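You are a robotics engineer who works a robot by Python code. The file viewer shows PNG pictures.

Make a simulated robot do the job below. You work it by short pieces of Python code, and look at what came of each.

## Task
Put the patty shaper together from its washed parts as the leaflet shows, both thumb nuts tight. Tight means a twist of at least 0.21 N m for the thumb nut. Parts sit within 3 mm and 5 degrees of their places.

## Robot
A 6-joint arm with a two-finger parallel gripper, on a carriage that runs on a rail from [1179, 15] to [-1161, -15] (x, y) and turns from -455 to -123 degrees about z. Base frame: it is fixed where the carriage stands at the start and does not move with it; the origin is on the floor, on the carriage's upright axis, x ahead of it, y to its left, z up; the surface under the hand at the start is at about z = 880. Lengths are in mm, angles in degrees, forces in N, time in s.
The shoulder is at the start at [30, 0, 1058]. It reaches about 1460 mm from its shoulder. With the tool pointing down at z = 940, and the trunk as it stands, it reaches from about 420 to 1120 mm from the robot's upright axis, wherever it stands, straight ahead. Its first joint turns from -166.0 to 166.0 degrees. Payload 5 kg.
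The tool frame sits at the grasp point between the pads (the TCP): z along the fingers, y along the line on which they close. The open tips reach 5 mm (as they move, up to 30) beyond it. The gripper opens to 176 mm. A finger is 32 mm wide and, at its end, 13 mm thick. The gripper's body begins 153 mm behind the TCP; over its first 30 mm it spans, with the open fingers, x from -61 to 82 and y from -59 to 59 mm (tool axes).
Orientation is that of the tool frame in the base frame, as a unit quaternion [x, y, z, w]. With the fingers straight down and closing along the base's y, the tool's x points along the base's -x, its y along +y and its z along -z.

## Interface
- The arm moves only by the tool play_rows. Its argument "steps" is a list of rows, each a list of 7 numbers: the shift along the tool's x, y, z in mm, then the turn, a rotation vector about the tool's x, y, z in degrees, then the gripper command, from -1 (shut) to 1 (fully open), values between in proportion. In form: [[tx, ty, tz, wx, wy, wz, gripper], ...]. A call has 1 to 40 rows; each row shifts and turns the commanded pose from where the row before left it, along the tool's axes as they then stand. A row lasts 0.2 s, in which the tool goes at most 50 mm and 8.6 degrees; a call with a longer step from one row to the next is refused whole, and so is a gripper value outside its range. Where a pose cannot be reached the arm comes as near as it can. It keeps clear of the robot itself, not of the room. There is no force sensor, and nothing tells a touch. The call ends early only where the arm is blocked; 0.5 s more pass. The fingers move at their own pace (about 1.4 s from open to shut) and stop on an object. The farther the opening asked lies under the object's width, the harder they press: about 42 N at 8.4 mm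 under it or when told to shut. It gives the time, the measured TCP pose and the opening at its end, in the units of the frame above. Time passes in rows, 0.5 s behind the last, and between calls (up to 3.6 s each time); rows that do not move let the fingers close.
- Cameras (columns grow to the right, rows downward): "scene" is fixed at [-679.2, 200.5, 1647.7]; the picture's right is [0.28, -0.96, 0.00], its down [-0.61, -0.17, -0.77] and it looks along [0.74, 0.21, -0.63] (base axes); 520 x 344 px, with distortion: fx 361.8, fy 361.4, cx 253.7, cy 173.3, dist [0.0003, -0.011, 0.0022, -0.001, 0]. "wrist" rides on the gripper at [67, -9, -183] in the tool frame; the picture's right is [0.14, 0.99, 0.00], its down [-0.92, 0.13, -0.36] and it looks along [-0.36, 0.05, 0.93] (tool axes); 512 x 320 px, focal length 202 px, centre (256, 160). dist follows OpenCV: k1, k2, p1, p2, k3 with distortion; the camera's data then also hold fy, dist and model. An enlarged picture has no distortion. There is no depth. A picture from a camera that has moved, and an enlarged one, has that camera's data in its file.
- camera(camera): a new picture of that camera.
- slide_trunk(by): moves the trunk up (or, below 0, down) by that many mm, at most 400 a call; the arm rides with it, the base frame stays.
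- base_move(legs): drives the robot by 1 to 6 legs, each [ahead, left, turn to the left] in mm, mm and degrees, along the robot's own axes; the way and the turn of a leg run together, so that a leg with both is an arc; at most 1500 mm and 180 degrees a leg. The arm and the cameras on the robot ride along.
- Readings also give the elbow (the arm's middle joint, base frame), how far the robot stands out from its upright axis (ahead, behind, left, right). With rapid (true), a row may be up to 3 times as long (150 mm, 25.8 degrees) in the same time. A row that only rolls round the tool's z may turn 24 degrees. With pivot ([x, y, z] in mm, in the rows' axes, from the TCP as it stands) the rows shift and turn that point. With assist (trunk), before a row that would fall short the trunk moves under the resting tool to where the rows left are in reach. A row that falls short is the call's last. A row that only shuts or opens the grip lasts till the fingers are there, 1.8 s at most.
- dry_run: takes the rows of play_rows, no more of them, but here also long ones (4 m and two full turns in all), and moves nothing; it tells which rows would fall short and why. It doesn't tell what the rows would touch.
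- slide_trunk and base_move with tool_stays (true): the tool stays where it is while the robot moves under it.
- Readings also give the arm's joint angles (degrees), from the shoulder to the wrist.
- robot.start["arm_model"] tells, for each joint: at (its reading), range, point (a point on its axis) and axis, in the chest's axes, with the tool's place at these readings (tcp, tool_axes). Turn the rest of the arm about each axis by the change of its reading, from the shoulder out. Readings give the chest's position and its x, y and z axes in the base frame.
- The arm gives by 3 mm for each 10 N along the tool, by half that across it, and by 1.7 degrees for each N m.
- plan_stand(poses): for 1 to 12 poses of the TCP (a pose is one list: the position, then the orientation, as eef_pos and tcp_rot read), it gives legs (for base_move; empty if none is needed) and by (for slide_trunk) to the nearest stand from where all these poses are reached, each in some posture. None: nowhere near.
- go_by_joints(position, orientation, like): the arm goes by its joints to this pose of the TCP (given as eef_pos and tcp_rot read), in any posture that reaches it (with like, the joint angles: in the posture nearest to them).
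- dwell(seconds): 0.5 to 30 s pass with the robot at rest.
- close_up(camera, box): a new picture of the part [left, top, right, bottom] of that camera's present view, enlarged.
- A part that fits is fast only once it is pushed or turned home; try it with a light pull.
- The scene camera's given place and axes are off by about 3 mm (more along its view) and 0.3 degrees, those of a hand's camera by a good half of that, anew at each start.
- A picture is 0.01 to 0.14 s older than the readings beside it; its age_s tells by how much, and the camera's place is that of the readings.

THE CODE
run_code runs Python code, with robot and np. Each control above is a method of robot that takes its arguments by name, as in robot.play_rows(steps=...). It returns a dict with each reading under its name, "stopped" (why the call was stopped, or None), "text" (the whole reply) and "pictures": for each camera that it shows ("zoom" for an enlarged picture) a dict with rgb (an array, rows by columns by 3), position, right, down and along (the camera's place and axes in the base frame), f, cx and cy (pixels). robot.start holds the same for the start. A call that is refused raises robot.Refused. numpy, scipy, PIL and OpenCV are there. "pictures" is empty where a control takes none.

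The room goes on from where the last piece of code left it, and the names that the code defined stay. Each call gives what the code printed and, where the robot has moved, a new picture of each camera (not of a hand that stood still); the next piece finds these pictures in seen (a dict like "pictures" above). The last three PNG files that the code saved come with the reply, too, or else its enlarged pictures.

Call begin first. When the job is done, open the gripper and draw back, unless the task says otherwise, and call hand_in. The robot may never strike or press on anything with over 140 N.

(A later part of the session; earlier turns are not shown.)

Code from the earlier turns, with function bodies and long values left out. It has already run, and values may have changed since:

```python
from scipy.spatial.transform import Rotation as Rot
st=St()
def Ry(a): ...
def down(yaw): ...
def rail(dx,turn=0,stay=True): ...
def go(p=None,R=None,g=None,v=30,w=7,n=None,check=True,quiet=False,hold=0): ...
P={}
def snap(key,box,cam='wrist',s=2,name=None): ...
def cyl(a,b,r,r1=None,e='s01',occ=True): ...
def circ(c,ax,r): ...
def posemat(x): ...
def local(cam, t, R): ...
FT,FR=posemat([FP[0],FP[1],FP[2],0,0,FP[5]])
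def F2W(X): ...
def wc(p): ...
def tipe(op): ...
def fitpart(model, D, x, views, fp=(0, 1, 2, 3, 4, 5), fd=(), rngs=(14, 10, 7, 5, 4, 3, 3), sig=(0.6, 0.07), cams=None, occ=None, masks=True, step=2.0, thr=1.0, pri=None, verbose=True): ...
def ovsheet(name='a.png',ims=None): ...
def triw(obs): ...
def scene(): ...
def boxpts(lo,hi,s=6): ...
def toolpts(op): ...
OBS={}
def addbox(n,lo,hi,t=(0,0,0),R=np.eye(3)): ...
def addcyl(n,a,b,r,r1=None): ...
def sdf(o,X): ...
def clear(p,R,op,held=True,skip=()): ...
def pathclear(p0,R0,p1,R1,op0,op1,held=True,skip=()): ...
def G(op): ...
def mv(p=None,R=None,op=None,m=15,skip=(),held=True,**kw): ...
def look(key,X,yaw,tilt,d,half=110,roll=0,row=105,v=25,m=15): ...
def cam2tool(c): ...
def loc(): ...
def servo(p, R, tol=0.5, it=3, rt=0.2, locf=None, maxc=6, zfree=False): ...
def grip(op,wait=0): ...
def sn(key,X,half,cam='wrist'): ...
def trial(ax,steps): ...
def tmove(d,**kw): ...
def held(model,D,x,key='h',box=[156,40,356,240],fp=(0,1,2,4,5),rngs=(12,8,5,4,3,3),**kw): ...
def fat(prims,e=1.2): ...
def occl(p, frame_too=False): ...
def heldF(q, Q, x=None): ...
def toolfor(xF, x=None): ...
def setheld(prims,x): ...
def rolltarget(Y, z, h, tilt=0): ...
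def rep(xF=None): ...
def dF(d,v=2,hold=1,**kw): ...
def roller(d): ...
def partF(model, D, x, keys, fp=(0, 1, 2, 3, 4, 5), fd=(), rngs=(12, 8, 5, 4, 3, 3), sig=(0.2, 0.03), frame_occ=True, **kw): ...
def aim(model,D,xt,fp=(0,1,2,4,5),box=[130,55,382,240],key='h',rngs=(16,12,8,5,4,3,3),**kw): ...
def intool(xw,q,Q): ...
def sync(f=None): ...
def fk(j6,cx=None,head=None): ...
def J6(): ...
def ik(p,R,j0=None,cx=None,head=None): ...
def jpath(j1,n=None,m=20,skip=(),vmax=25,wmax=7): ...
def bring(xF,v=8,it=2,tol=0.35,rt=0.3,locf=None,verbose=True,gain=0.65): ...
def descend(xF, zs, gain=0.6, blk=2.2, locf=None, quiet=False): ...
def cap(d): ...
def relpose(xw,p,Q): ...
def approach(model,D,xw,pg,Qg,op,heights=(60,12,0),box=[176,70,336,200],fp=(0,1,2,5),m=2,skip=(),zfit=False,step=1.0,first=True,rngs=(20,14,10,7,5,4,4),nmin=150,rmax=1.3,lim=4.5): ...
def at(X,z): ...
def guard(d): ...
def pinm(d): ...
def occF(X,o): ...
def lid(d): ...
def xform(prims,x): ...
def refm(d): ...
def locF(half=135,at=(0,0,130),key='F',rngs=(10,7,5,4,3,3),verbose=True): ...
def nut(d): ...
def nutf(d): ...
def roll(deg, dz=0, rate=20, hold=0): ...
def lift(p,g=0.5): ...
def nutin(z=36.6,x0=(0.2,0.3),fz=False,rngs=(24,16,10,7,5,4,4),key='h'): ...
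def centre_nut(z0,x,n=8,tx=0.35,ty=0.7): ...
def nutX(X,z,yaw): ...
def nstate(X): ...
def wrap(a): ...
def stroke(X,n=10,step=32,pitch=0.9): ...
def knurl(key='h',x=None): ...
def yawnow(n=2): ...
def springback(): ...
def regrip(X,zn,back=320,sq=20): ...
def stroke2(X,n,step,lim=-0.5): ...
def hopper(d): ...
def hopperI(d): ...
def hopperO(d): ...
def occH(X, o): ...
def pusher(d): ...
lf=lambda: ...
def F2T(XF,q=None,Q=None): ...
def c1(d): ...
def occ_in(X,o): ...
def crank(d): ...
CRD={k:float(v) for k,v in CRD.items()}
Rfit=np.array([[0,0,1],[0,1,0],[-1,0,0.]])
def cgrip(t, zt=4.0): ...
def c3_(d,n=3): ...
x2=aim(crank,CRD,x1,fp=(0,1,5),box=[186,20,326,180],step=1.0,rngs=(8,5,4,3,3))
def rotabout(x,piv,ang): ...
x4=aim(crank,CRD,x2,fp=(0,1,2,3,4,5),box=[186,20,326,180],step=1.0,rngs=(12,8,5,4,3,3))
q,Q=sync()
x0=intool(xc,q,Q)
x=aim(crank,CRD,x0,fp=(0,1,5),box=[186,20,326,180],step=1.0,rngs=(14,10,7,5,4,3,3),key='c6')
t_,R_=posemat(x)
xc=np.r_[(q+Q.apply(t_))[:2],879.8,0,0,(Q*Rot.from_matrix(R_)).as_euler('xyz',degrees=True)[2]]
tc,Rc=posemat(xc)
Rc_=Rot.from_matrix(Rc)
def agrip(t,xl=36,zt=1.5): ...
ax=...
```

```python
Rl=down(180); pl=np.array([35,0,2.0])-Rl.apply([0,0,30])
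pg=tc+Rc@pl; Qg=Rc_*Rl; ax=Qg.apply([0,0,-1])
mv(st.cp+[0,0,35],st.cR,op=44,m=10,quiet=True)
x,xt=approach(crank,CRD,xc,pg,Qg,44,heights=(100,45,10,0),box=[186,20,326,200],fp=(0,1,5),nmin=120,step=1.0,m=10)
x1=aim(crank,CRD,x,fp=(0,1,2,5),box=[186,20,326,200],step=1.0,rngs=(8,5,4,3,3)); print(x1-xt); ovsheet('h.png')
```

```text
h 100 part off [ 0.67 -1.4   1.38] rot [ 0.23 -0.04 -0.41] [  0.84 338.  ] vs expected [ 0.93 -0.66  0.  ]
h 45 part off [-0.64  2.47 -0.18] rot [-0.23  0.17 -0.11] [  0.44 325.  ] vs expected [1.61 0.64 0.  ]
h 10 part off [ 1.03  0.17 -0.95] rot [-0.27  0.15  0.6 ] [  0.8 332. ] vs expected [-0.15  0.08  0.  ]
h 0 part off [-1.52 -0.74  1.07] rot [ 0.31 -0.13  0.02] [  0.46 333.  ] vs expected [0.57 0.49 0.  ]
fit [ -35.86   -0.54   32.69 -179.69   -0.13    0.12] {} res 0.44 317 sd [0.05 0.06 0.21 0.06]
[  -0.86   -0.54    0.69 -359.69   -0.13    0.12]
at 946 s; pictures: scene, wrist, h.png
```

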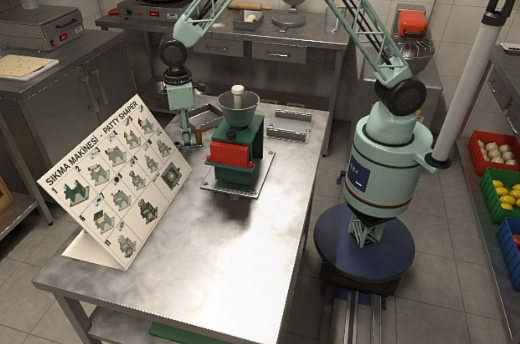

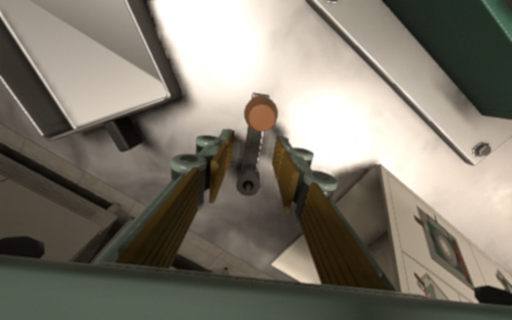

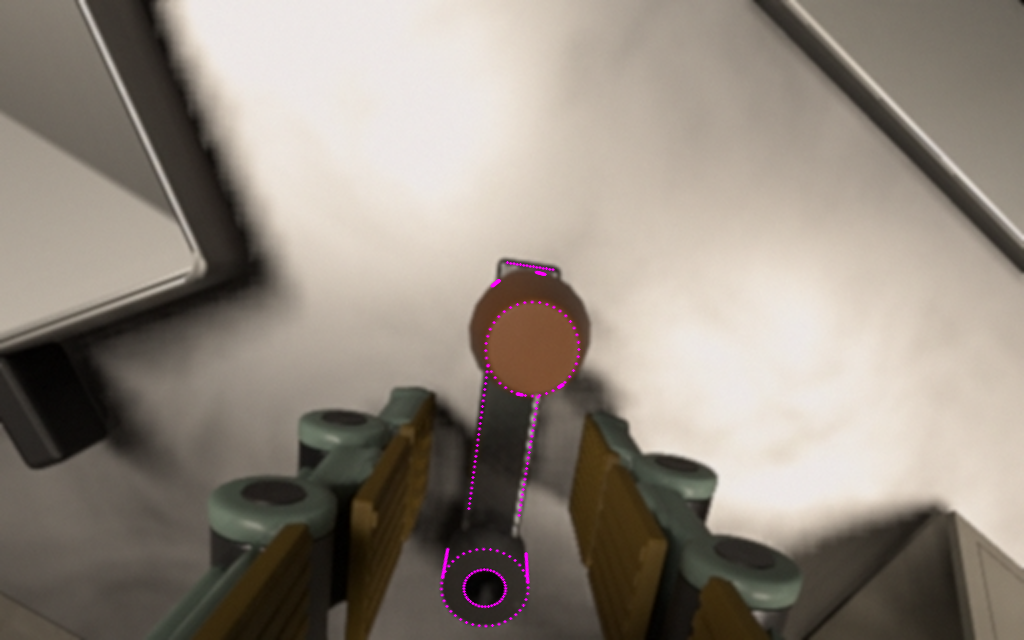

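```python
grip(24); tmove([0,0,1.3],v=2,quiet=True); grip(18); grip(0,wait=2)
x2=aim(crank,CRD,x1,fp=(0,1,2,5),box=[186,20,326,200],step=1.0,rngs=(8,5,4,3,3)); print(x2-x1)
go(st.cp+[0,0,5],v=2,quiet=True); go(st.cp+[0,0,10],v=5,hold=2)
x3=aim(crank,CRD,x2,fp=(0,1,2,3,4,5),box=[186,20,326,200],step=1.0,rngs=(12,8,5,4,3,3)); print(x3-x2); ovsheet('h.png')
```

```text
opening 24.3
opening 18.1
opening 18.1
fit [ -35.54    0.31   32.26 -179.69   -0.13   -0.14] {} res 0.57 258 sd [0.06 0.09 0.22 0.09]
[ 0.33  0.84 -0.44  0.    0.   -0.26]
t 951.1 p [308.7 739.9 926.2] err [0.64 0.08 0.35] rerr [-0.03, -0.03, -0.01] open 18.1 J [15.2, 35.3, 0.0, 100.0, 0.4, 44.8, -6.9] stop None
fit [ -34.34    0.25   30.69 -179.67    0.35    0.1 ] {} res 0.34 255 sd [0.08 0.11 0.21 0.15 0.07 0.12]
[ 1.2  -0.05 -1.57  0.02  0.48  0.25]
at 951 s; pictures: scene, wrist, h.png
```

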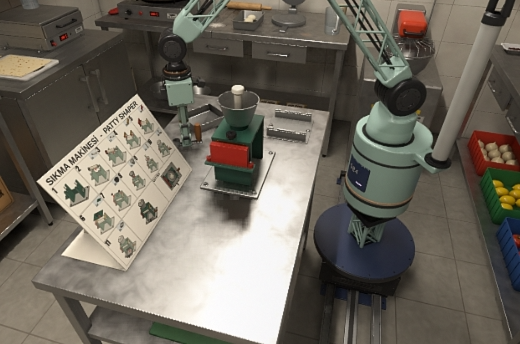

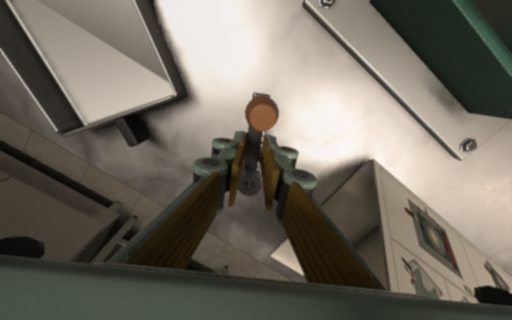

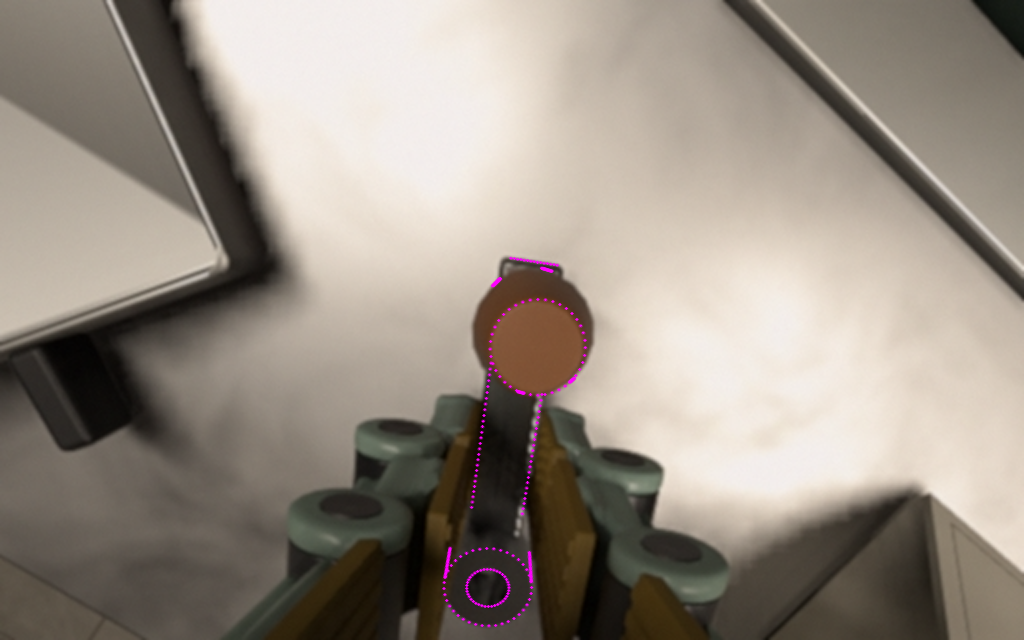

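```python
xh=np.r_[x2[:2],31.5,x3[3:]]; xh[0]=-35.0
setheld(crank(CRD),xh); del OBS['crankA']; del OBS['crankH']; sync()
def toolforW(xw,x=None):
    x=xh if x is None else x
    t,R=posemat(xw); th,Rh=posemat(x); Q=Rot.from_matrix(R@Rh.T); return t-Q.apply(th),Q
xc2=np.array([570,590,879.8,0,0,180.])
mv(st.cp+[0,0,70],st.cR,m=10,v=12,quiet=True)
p,Q=toolforW(at(xc2,965))
mv([450,680,p[2]],st.cR,m=15,v=15,quiet=True)
mv(p,st.cR,m=15,v=15,quiet=True)
mv(p,Q,m=15,w=6,hold=2)
x3=aim(crank,CRD,x3,fp=(0,1,2,3,4,5),box=[186,20,326,200],step=1.0,rngs=(12,8,5,4,3,3)); print(x3-x2)
q,Q1=sync(); print(q-p)
```

```text
t 962.4 p [534.1 589.5 994.6] err [-0.71  0.05 -1.68] rerr [-0.1, -0.11, 0.13] open 18.1 J [29.7, 17.0, 0.0, 124.1, -0.8, 38.8, 99.6] stop None
fit [ -34.81    0.18   31.71 -179.46    0.37   -0.44] {} res 0.54 254 sd [0.1  0.11 0.26 0.15 0.08 0.12]
[ 0.73 -0.12 -0.54  0.23  0.5  -0.3 ]
[-1.13  0.45 -0.54]
at 962 s; pictures: scene, wrist, h.png
```

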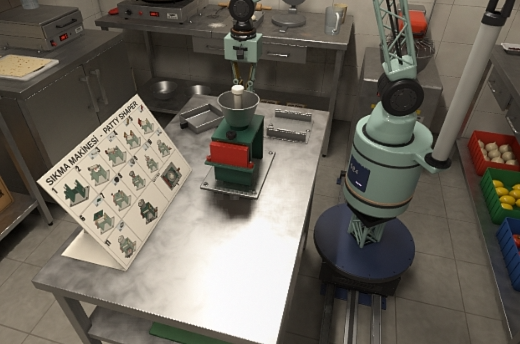

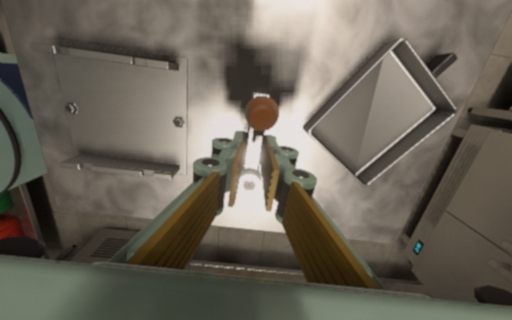

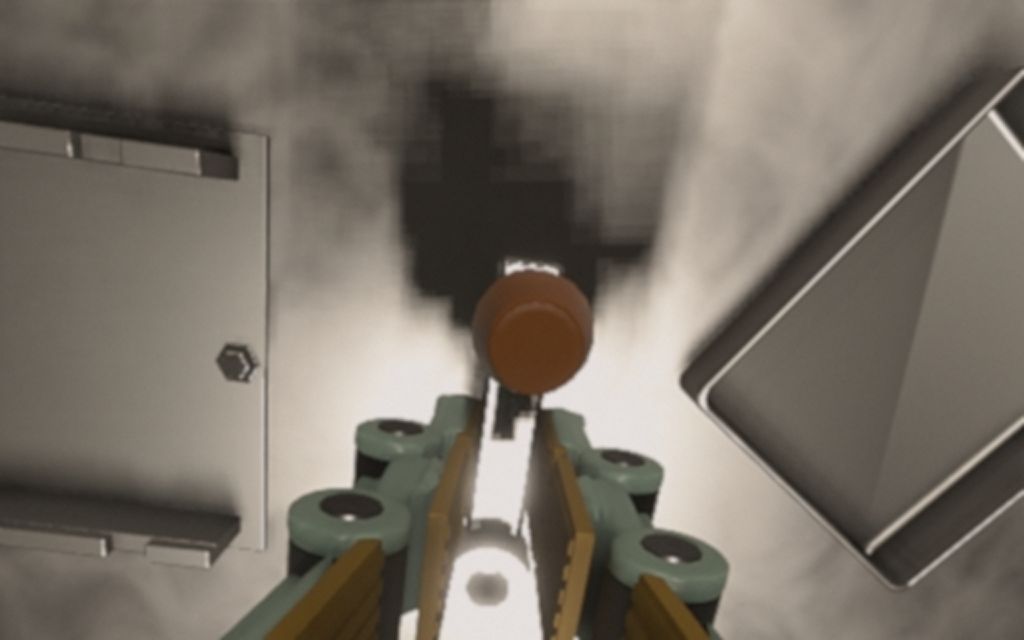

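```python
xc2=np.array([540,578,879.8,0,0,180.])
p,Q=toolforW(at(xc2,900)); mv(p,Q,m=8,v=12,hold=1,quiet=True); sync()
p,Q=toolforW(at(xc2,884)); go(p,Q,v=4,hold=1,quiet=True); q,Q1=sync(); print(q-p)
p,Q=toolforW(at(xc2,879.0)); go(p,Q,v=1.5,hold=2); print(loc()[0]-p)
grip(24); grip(44,wait=1); st.hp=None; st.held=None
go(st.cp+[0,0,60],v=10,hold=2,quiet=True)
q,Q=sync(); x0=intool(xc2,q,Q)
x=aim(crank,CRD,x0,fp=(0,1,5),box=[186,20,326,200],step=1.0,rngs=(14,10,7,5,4,3,3)); print(x-x0); ovsheet('h.png')
```

```text
[-0.79 -1.24  0.65]
t 966.8 p [506.9 577.8 911.2] err [2.09 0.35 0.92] rerr [-0.1, 0.35, 0.24] open 18.1 J [27.1, 23.1, 0.0, 129.0, 0.1, 27.8, 101.5] stop None
[1.53 0.53 1.43]
opening 24.5
opening 44.1
fit [ -34.12    0.27   90.76 -179.56    0.32   -1.89] {} res 1.03 239 sd [0.08 0.09 0.16]
[-0.4   1.01  0.    0.    0.   -2.21]
at 970 s; pictures: scene, wrist, h.png
```

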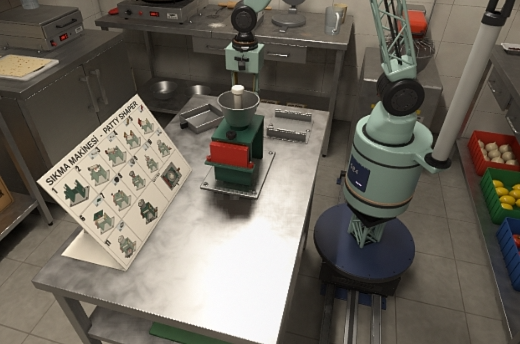

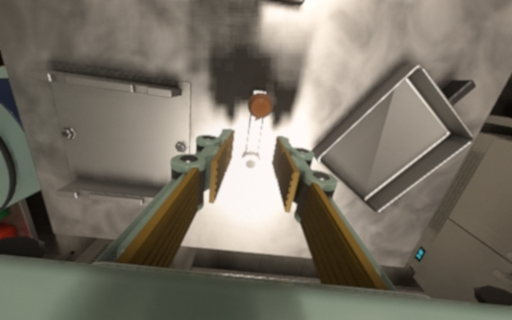

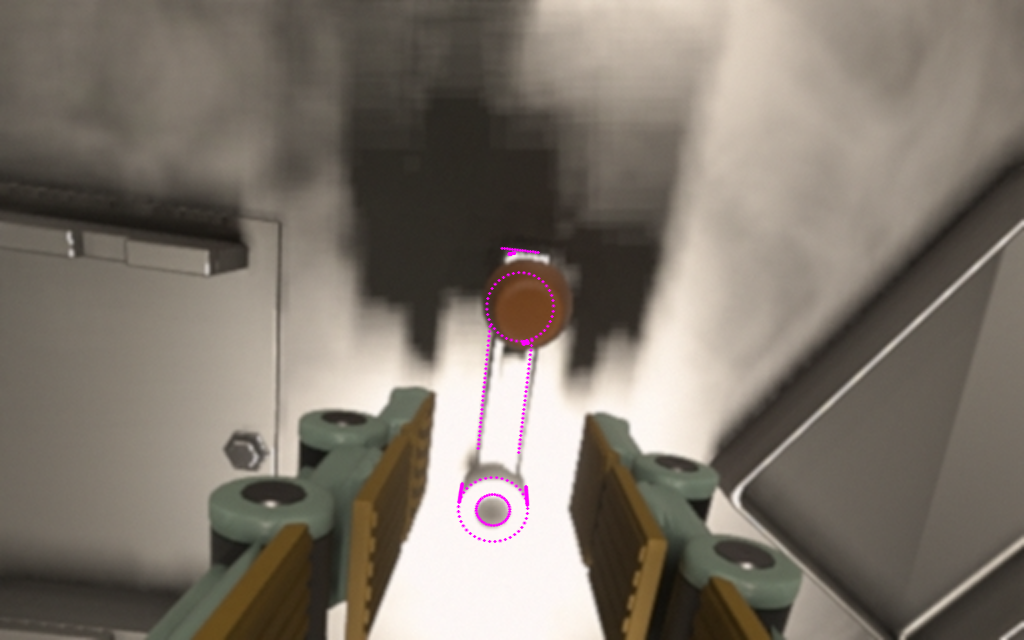

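```python
tc,Rc=posemat(xc2); Rc_=Rot.from_matrix(Rc)
addcyl('crankH',tc+Rc@[80,0,0],tc+Rc@[80,0,79],14); addbox('crankA',[-13,-13,0],[92,13,25],tc,Rc)
mv(st.cp+[0,0,80],st.cR,m=10,quiet=True)
mv([560,578,1060],down(90),m=10,quiet=True)
rail(300); sync()
pl,Rl=agrip(12); pg=tc+Rc@pl; Qg=Rc_*Rl; ax=Qg.apply([0,0,-1])
mv(pg+ax*110,Qg,m=10,hold=2)
q,Q=sync(); x0=intool(xc2,q,Q)
x=aim(crank,CRD,x0,fp=(0,1,5),box=[186,60,326,220],step=1.0,rngs=(14,10,7,5,4,3,3)); print(x-x0); ovsheet('h.png')
```

```text
t 984.8 p [ 534.3  579.1 1021.9] err [1.19 1.1  0.33] rerr [-0.0, -0.29, 0.0] open 44.3 J [7.8, 20.4, 0.0, 115.2, 16.1, 39.4, -71.3] stop None
fit [ 36.17  -0.51 138.01 179.97 -11.76 179.72] {} res 0.76 365 sd [0.08 0.08 0.07]
[ 1.67 -0.46  0.    0.    0.   -0.26]
at 985 s; pictures: scene, wrist, h.png
```

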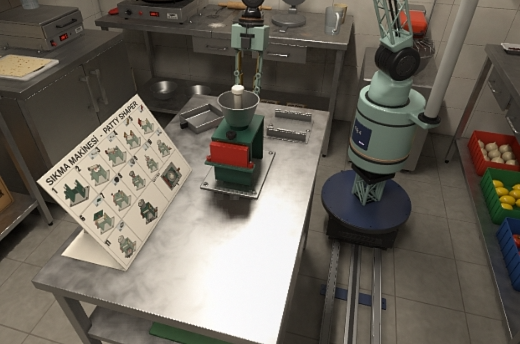

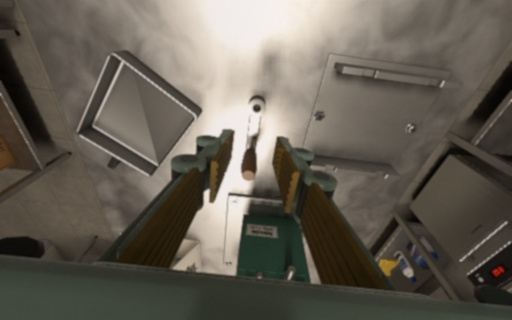

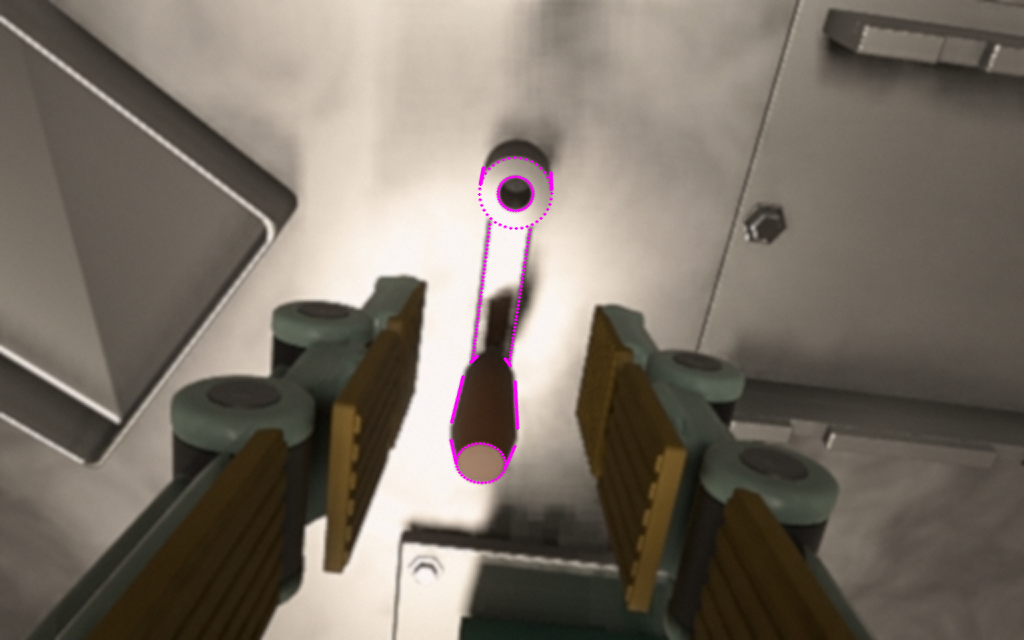

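```python
t_,R_=posemat(x); xc2=np.r_[(q+Q.apply(t_))[:2],879.8,0,0,(Q*Rot.from_matrix(R_)).as_euler('xyz',degrees=True)[2]]; print(xc2)
tc,Rc=posemat(xc2); Rc_=Rot.from_matrix(Rc); pg=tc+Rc@pl; Qg=Rc_*Rl
x,xt=approach(crank,CRD,xc2,pg,Qg,44,heights=(110,45,10,0),box=[186,70,326,230],fp=(0,1,5),nmin=120,step=1.0,first=False)
x1=aim(crank,CRD,x,fp=(0,1,2,5),box=[186,70,326,230],step=1.0,rngs=(8,5,4,3,3)); print(x1-xt,x-xt); ovsheet('h.png')
```

```text
[ 541.64  578.46  879.8     0.      0.   -179.74]
h 110 part off [ 0.05 -0.53  0.44] rot [-0.02 -0.24 -0.31] [  0.82 366.  ] vs expected [ 0.17 -0.02  0.  ]
h 45 part off [ 0.15  0.42 -1.44] rot [0.15 0.24 0.04] [  0.81 355.  ] vs expected [-0.37 -0.28  0.  ]
h 10 part off [-0.03  0.59  1.71] rot [-0.34 -0.03  0.14] [  0.99 357.  ] vs expected [-0.09 -0.19  0.  ]
h 0 part off [ 0.26 -0.44 -0.2 ] rot [-0.01 -0.3  -0.43] [  0.78 334.  ] vs expected [-0.08  0.25  0.  ]
fit [  36.19   -0.37   27.88 -179.99  -11.7   179.61] {} res 0.57 320 sd [0.09 0.05 0.22 0.04]
[-0.03 -0.37  0.64  0.01  0.3  -0.39] [ 0.26 -0.44 -0.2   0.01  0.3  -0.43]
at 989 s; pictures: scene, wrist, h.png
```

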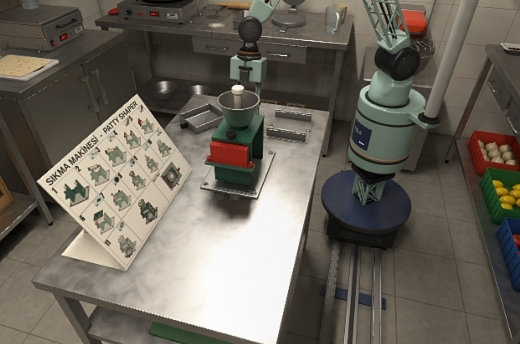

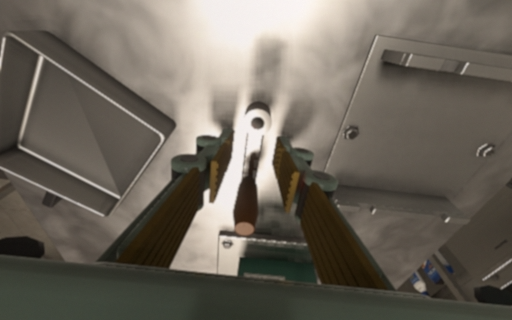

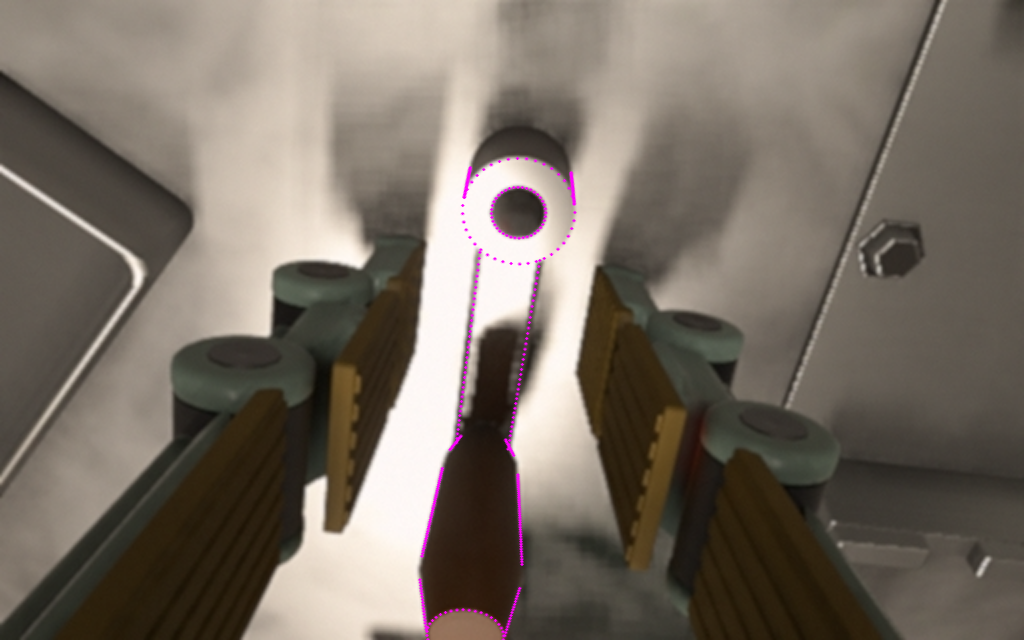

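```python
grip(25); go(st.cp+[0,0,-1.3],v=2,quiet=True,check=False); grip(19); grip(0,wait=2)
BX=[186,80,326,250]
q,Q=loc(); xg=intool(xc2,q,Q); print('from table contact',xg)
x2=aim(crank,CRD,xg,fp=(0,1,5),box=BX,step=1.0,rngs=(8,5,4,3,3)); print(x2-xg)
go(st.cp+[0,0,5],v=2,quiet=True); go(st.cp+[0,0,12],v=5,hold=2)
x3=aim(crank,CRD,x2,fp=(0,1,2,3,4,5),box=BX,step=1.0,rngs=(12,8,5,4,3,3)); print(x3-x2); ovsheet('h.png')
```

```text
opening 25.2
opening 17.9
opening 17.9
from table contact [ 34.73  -0.74  24.88 179.95 -11.61 179.72]
fit [ 35.2    0.29  24.88 179.95 -11.61 180.18] {} res 1.09 296 sd [0.07 0.05 0.05]
[0.47 1.03 0.   0.   0.   0.45]
t 994.1 p [511.6 577.3 927.6] err [ 0.29 -0.58 -1.79] rerr [-0.14, 0.23, 0.26] open 17.9 J [6.3, 27.3, 0.0, 118.0, 20.9, 30.0, -75.3] stop None
fit [ 34.66   0.41  26.28 180.04 -11.44 180.1 ] {} res 0.86 309 sd [0.19 0.06 0.36 0.14 0.31 0.08]
[-0.54  0.13  1.4   0.09  0.16 -0.08]
at 994 s; pictures: scene, wrist, h.png
```

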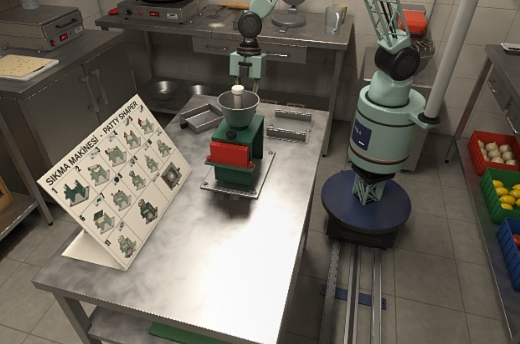

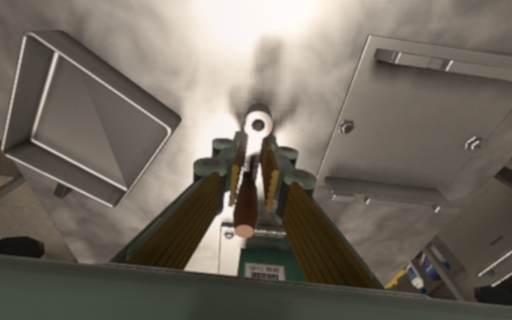

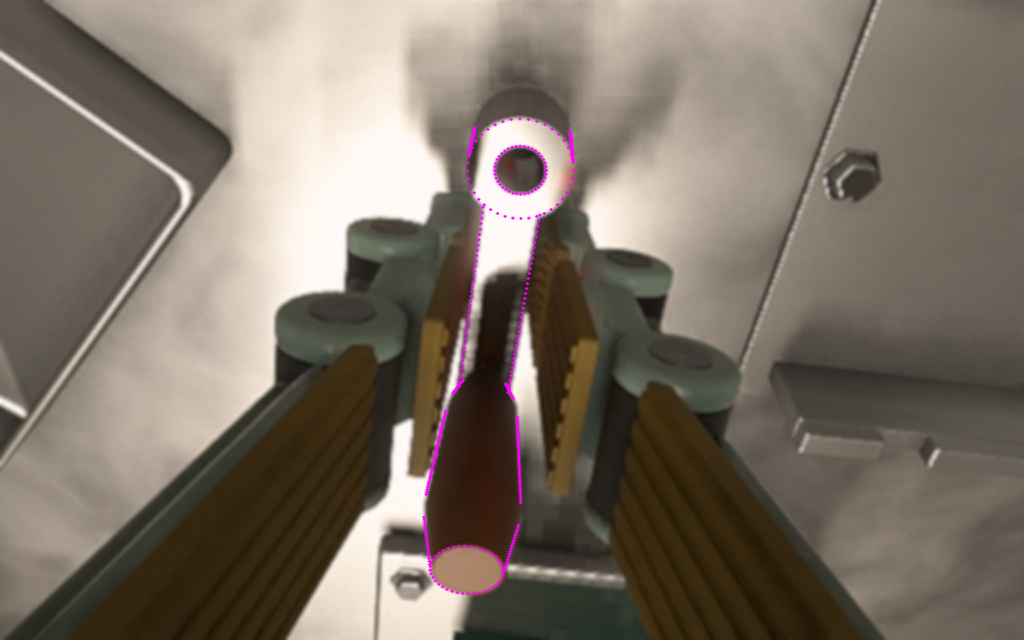

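```python
xh=np.array([35.0,0.35,25.6,180,-11.6,180.1]); setheld(crank(CRD),xh); sync()
eF=Rot.from_matrix(Rfit).as_euler('xyz',degrees=True); print(eF, posemat([0,0,0,*eF])[1])
def XC(X,Y=-22.65,Z=131.15): return [X,Y,Z,0,90,0]
print(posemat(XC(0))[1])
mv(st.cp+[0,0,90],st.cR,m=8,v=12,quiet=True)
p,Q=toolfor(XC(215,Y=10,Z=160)); print(p,ik(p,Q)[0])
mv(p,Q,m=20,v=15,w=5,hold=2)
sync()
p,Q=toolfor(XC(190)); mv(p,Q,m=15,v=10,hold=2)
x3=aim(crank,CRD,xh,fp=(0,1,2,3,4,5),box=BX,step=1.0,rngs=(12,8,5,4,3,3)); print(x3-xh); ovsheet('h1.png')
q,Q=locF(at=(80,-10,120),half=130); print(heldF(q,Q)[0]); ovsheet('h2.png')
```

```text
[-0. 90.  0.] [[ 0.  0.  1.]
 [ 0.  1.  0.]
 [-1.  0.  0.]]
[[ 0.  0.  1.]
 [ 0.  1.  0.]
 [-1.  0.  0.]]
too close [('crankH', -7.0), ('crankA', 2.8), ('table', 26.6)]
Traceback (most recent call last):
  File "code152", line 5, in <module>
    mv(st.cp+[0,0,90],st.cR,m=8,v=12,quiet=True)
    ~~^^^^^^^^^^^^^^^^^^^^^^^^^^^^^^^^^^^^^^^^^^
RuntimeError: clearance
at 994 s; pictures: none, as the robot has not moved
```

```python
del OBS['crankA']; del OBS['crankH']
mv(st.cp+[0,0,90],st.cR,m=8,v=12,quiet=True)
p,Q=toolfor(XC(215,Y=10,Z=160)); print(p,ik(p,Q)[0])
mv(p,Q,m=20,v=15,w=5,hold=2)
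sync()
p,Q=toolfor(XC(190)); mv(p,Q,m=15,v=10,hold=2)
x3=aim(crank,CRD,xh,fp=(0,1,2,3,4,5),box=BX,step=1.0,rngs=(12,8,5,4,3,3)); print(x3-xh); ovsheet('h1.png')
q,Q=locF(at=(80,-10,120),half=130); print(heldF(q,Q)[0]); ovsheet('h2.png')
```

```text
[ 479.1   526.17 1014.57] [ 24.9  37.2 138.5 102.1  77.5   4.2]
t 1003.8 p [ 479.3  525.4 1014. ] err [ 0.2  -0.77 -0.57] rerr [-0.0, -0.26, -0.12] open 17.9 J [25.0, 37.2, 0.0, 138.5, 102.0, 77.3, 4.1] stop None
t 1005.5 p [455.2 494.6 985.9] err [0.67 1.41 0.18] rerr [0.07, -0.17, -0.03] open 17.9 J [21.2, 40.3, 0.0, 141.6, 107.0, 78.8, -2.0] stop None
fit [ 35.26  -0.15  24.78 178.78 -12.5  180.67] {} res 0.92 296 sd [0.23 0.06 0.48 0.14 0.37 0.08]
[ 0.26 -0.5  -0.82 -1.22 -0.9   0.57]
 locF dv [ 0.23 -0.3   0.09 -0.02 -0.17  0.02] sd [0.34 0.19 0.15] res [  0.43 273.  ]
[189.91 -21.76 130.7 ]
at 1006 s; pictures: scene, wrist, h.png, h1.png, h2.png
```

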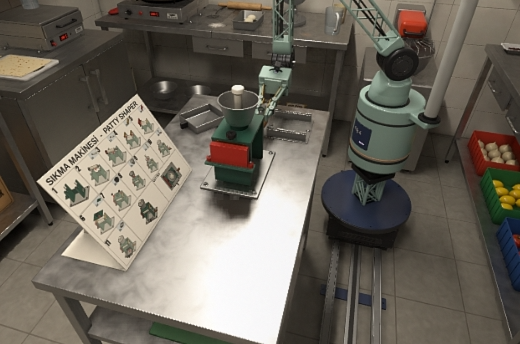

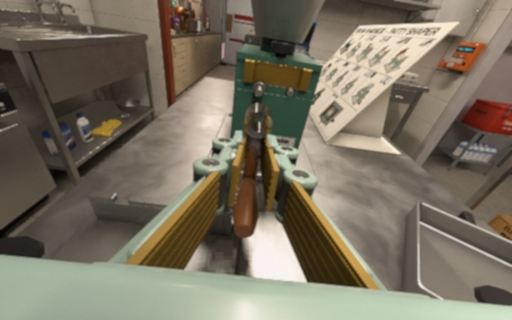

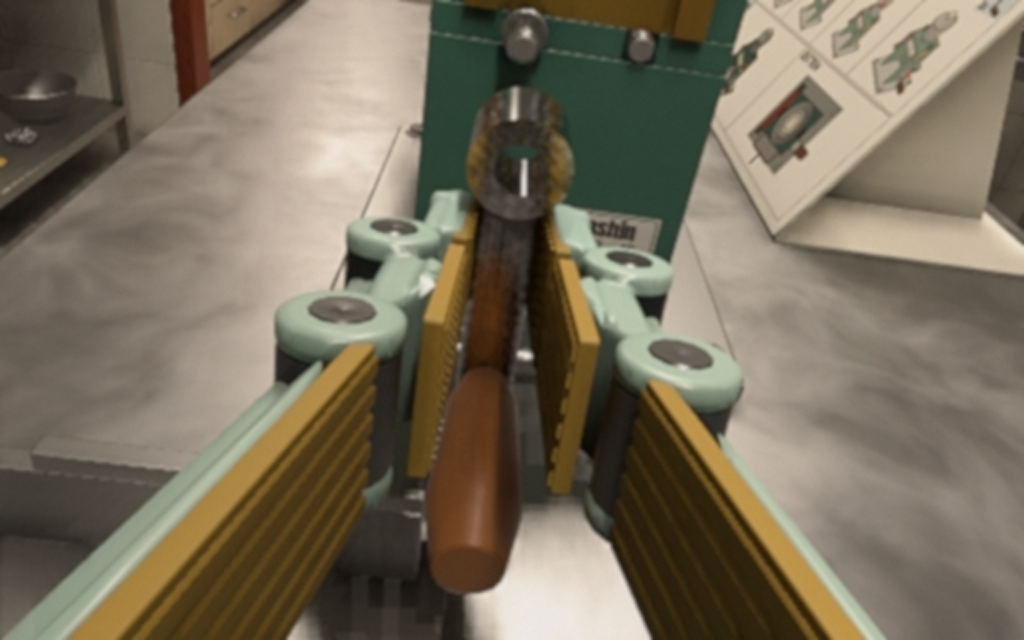

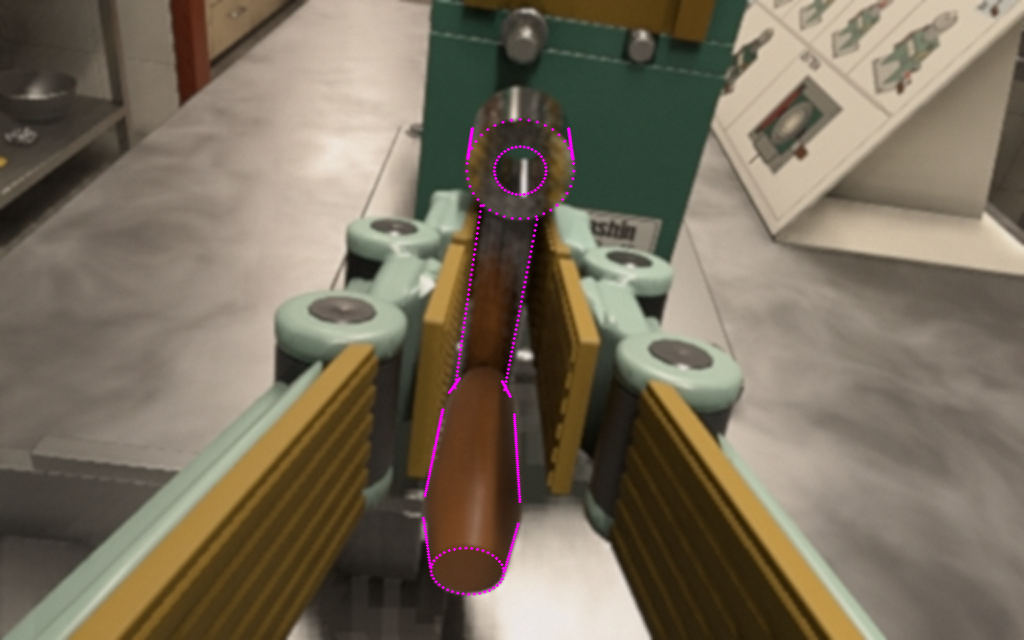

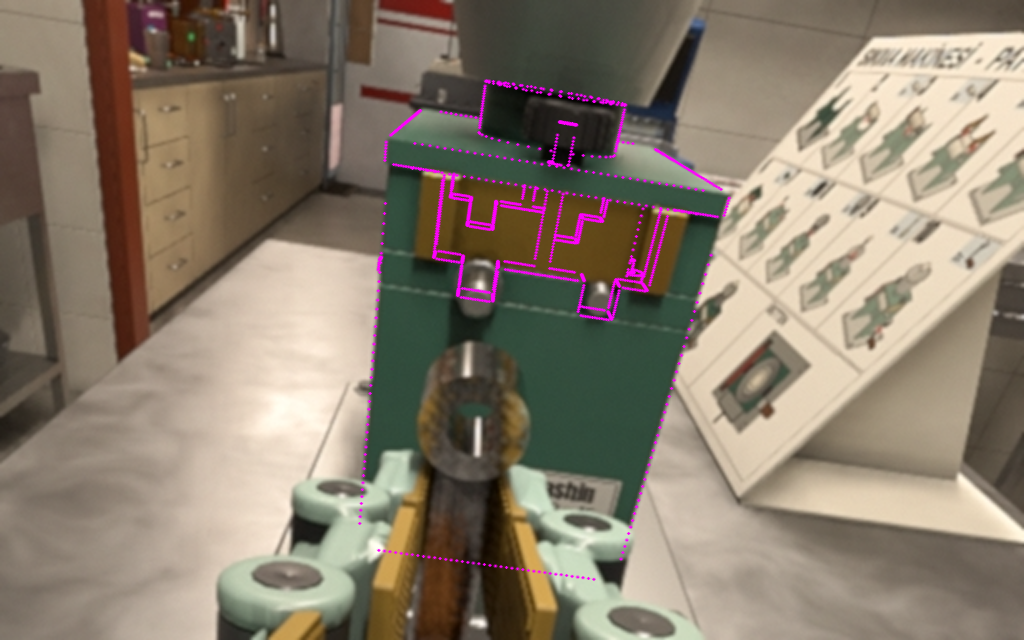

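```python
lf=lambda:locF(at=(80,-10,120),half=120,verbose=False)
sync(lf); snap('s0',[229,75,289,145],s=2,name='s0.png'); P['s0F']=P['F']
bring(XC(150),v=6,it=2,locf=lf)
snap('s1',[229,75,289,145],s=2,name='s1.png'); P['s1F']=P['F']
print({k:(v if not hasattr(v,'shape') or v.size<10 else v.shape) for k,v in P['F'].items()})
print({k:(v if not hasattr(v,'shape') or v.size<10 else v.shape) for k,v in P['s1'].items()})
```

```text
part at [149.89 -21.94 131.5 ] rot err [-0.17  0.11  0.07] [  0.37 256.  ]
part at [151.1  -22.77 131.15] rot err [-0.19  0.15  0.05] [  0.38 264.  ]
part at [149.86 -22.06 130.86] rot err [-0.16  0.12  0.04] [  0.37 260.  ]
{'position': array([ 581. ,  486. , 1087.6]), 'right': array([-0.04,  0.99,  0.14]), 'down': array([ 0.54,  0.14, -0.83]), 'along': array([-0.84,  0.04, -0.54]), 'f': 861.6, 'cx': 457.1, 'cy': 547.1, 'age_s': 0.046, 'rgb': (640, 1024, 3), 'tp': array([413.8, 494.2, 985.4]), 'tR': Rotation.from_matrix(array([[-0.2 , -0.02, -0.98],
                            [-0.  ,  1.  , -0.02],
                            [ 0.98, -0.  , -0.2 ]])), 'cp': array([413.99, 492.35, 985.58]), 'cR': Rotation.from_matrix(array([[-0.2 , -0.01, -0.98],
                            [-0.  ,  1.  , -0.01],
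                            [ 0.98,  0.  , -0.2 ]])), 'cam': 'wrist', 'open': 17.9, 'sm': (640, 1024, 3), 'wcfix': {'o': array([ 577.87,  488.62, 1085.91]), 'M': array([[-0.04,  0.54, -0.84],
       [ 0.99,  0.14,  0.04],
       [ 0.14, -0.83, -0.54]]), 'f': 861.6, 'cx': 457.1, 'cy': 547.1}}
{'position': array([ 581. ,  486. , 1087.6]), 'right': array([-0.04,  0.99,  0.14]), 'down': array([ 0.54,  0.14, -0.83]), 'along': array([-0.84,  0.04, -0.54]), 'f': 1846.4, 'cx': 485.1, 'cy': 777.7, 'age_s': 0.046, 'rgb': (640, 1024, 3), 'tp': array([413.8, 494.2, 985.4]), 'tR': Rotation.from_matrix(array([[-0.2 , -0.02, -0.98],
                            [-0.  ,  1.  , -0.02],
                            [ 0.98, -0.  , -0.2 ]])), 'cp': array([413.99, 492.35, 985.58]), 'cR': Rotation.from_matrix(array([[-0.2 , -0.01, -0.98],
                            [-0.  ,  1.  , -0.01],
                            [ 0.98,  0.  , -0.2 ]])), 'cam': 'wrist'}
at 1009 s; pictures: scene, wrist, s0.png, s1.png
```

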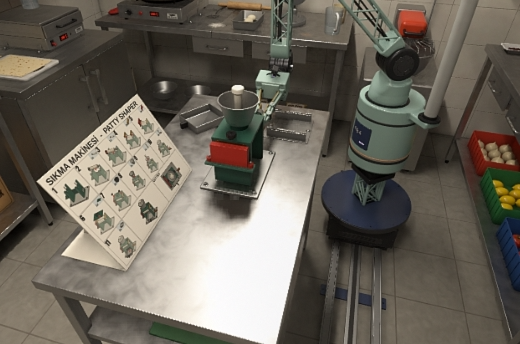

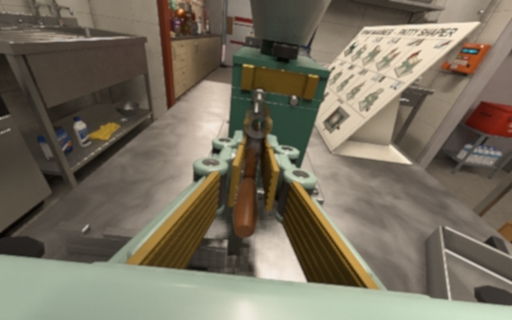

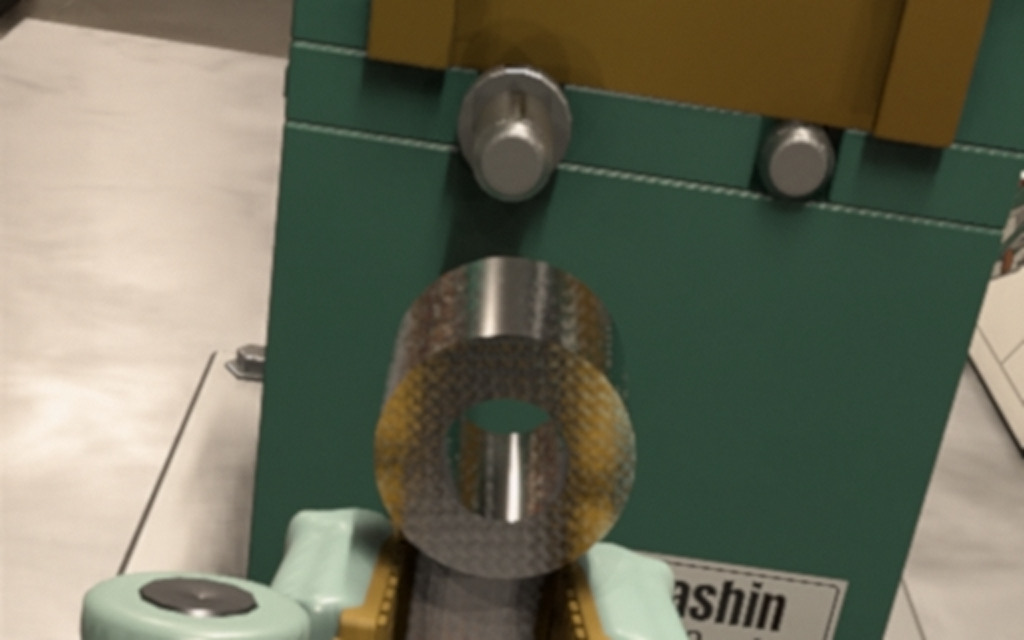

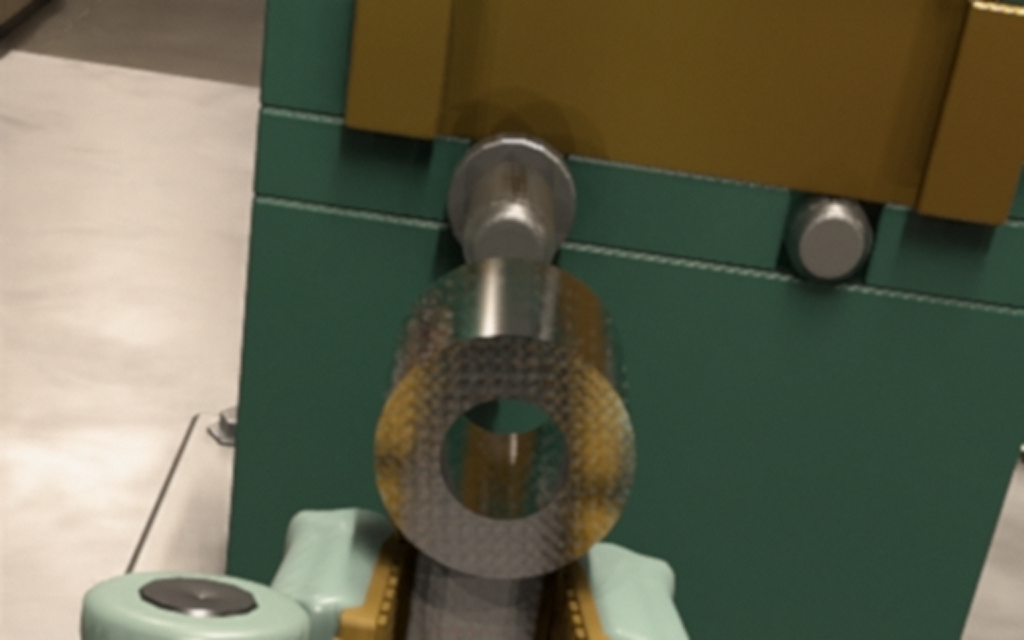

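```python
def hubm(d):
    g=type('G',(),d)
    return [cyl((0,0,0),(0,0,g.hh),g.rh,e='s01'),circ((0,0,g.hh),(0,0,1),g.ri)]
HB=dict(hh=24.3,rh=12.8,ri=6.2)
box_=[229,75,289,145]
xa=aim(hubm,HB,xh,fp=(0,1),box=box_,step=0.7,rngs=(14,10,7,5,4,4)); print(xa); ovsheet('h1.png')
xb=aim(hubm,HB,xh,fp=(0,1,2),box=box_,step=0.7,rngs=(14,10,7,5,4,4)); print(xb)
for k in ('s0','s1'):
    c=P[k]; F=P[k+'F']['wcfix']; c['wcfix']=dict(o=F['o'],M=F['M'],f=c['f'],cx=c['cx'],cy=c['cy']); c['open']=17.9
def stubm(d):
    g=type('G',(),d)
    return [cyl((g.x0-3.9,0,0),(g.x0,0,0),g.rc,e='s1'),cyl((g.x0,0,0),(g.x1-1.6,0,0),g.r,e='s1'),circ((g.x1,0,0),(1,0,0),g.re)]
SD=dict(x0=85.1,x1=105,rc=8.5,r=5.9,re=4.3)
cams=[local(wc(P[k]),FT,FR) for k in ('s0',)]
xs,SD2=fitpart(stubm,SD,np.array([0,-22.65,131.15,0,0,0.]),['s0'],fp=(1,2),fd=('rc','r','re','x1'),cams=cams,sig=(0.05,0.01),step=0.5,rngs=(10,8,6,4,4),masks=False); ovsheet('h2.png')
```

```text
fit [ 34.68   0.45  25.6  180.   -11.6  180.1 ] {} res 1.62 143 sd [0.04 0.03]
[ 34.68   0.45  25.6  180.   -11.6  180.1 ]
fit [ 35.01   0.37  23.27 180.   -11.6  180.1 ] {} res 0.73 143 sd [0.06 0.03 0.28]
[ 35.01   0.37  23.27 180.   -11.6  180.1 ]
fit [  0.   -22.53 130.41   0.     0.     0.  ] {'rc': 8.9, 'r': 6.0, 're': 4.6, 'x1': 103.4} res 0.55 180 sd [0.06 0.11]
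at 1009 s; pictures: h1.png, h.png, h2.png
```

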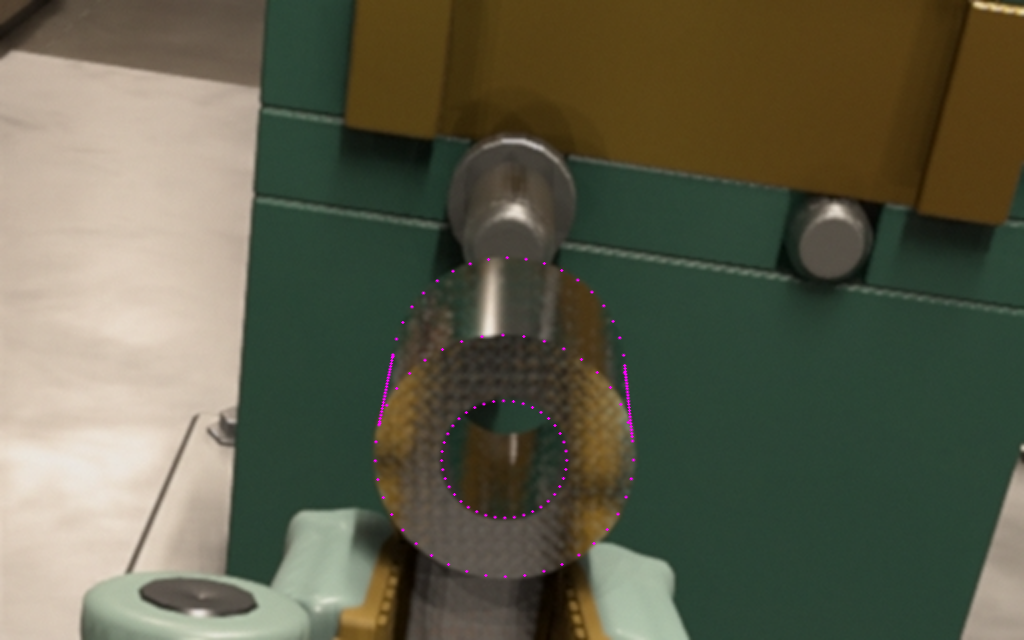

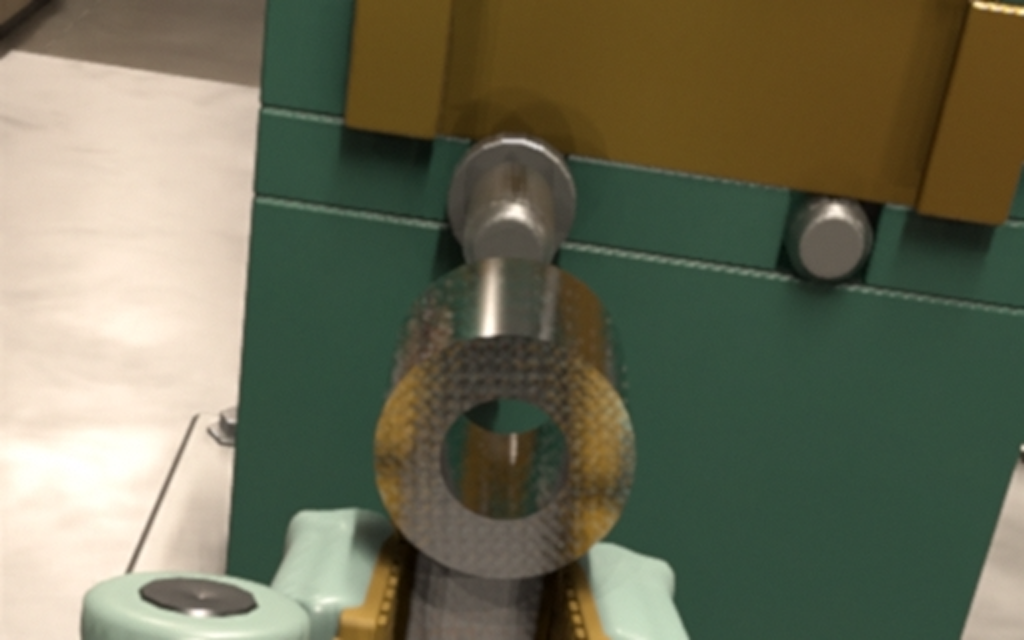

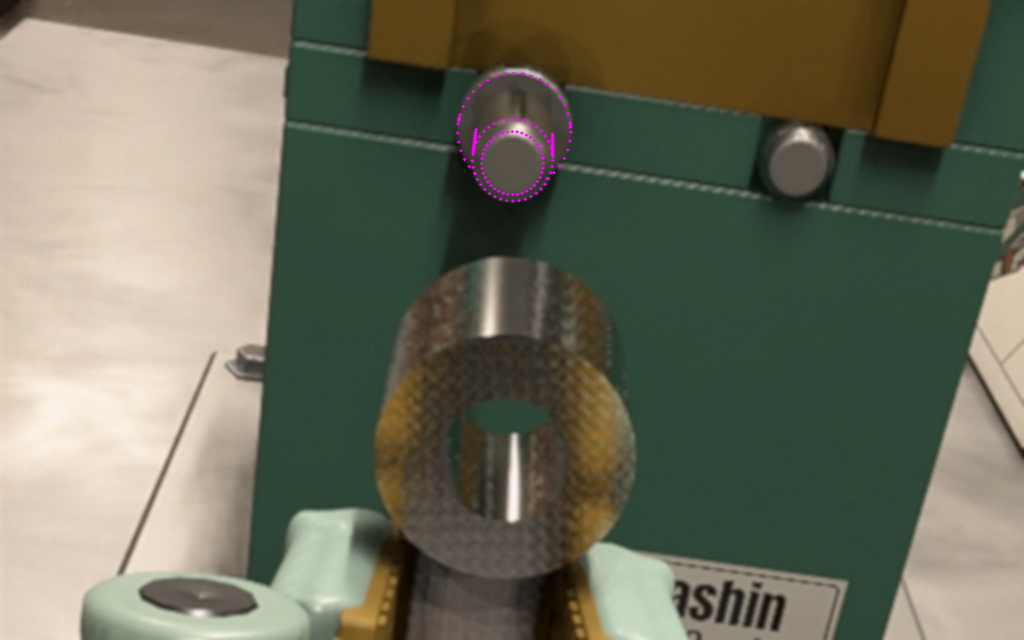

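```python
xh=np.array([34.7,0.45,25.6,180,-11.6,180.1]); setheld(crank(CRD),xh)
def XC(X,Y=-22.55,Z=130.9): return [X,Y,Z,0,90,0]
bring(XC(120),v=5,it=1,locf=lf)
bring(XC(109.5),v=3,it=3,locf=lf,tol=0.3)
snap('s2',[234,85,284,140],s=2,name='s2.png'); ovsheet('h2.png')
```

```text
part at [119.71 -22.73 132.43] rot err [-0.16  0.1   0.09] [  0.41 246.  ]
part at [119.64 -22.79 130.97] rot err [-0.19  0.16  0.05] [  0.36 242.  ]
part at [109.9  -23.91 130.27] rot err [-0.16  0.17  0.02] [  0.39 240.  ]
part at [109.35 -22.31 131.38] rot err [-0.17  0.15  0.06] [  0.4 238. ]
at 1013 s; pictures: scene, wrist, s2.png, h2.png
```

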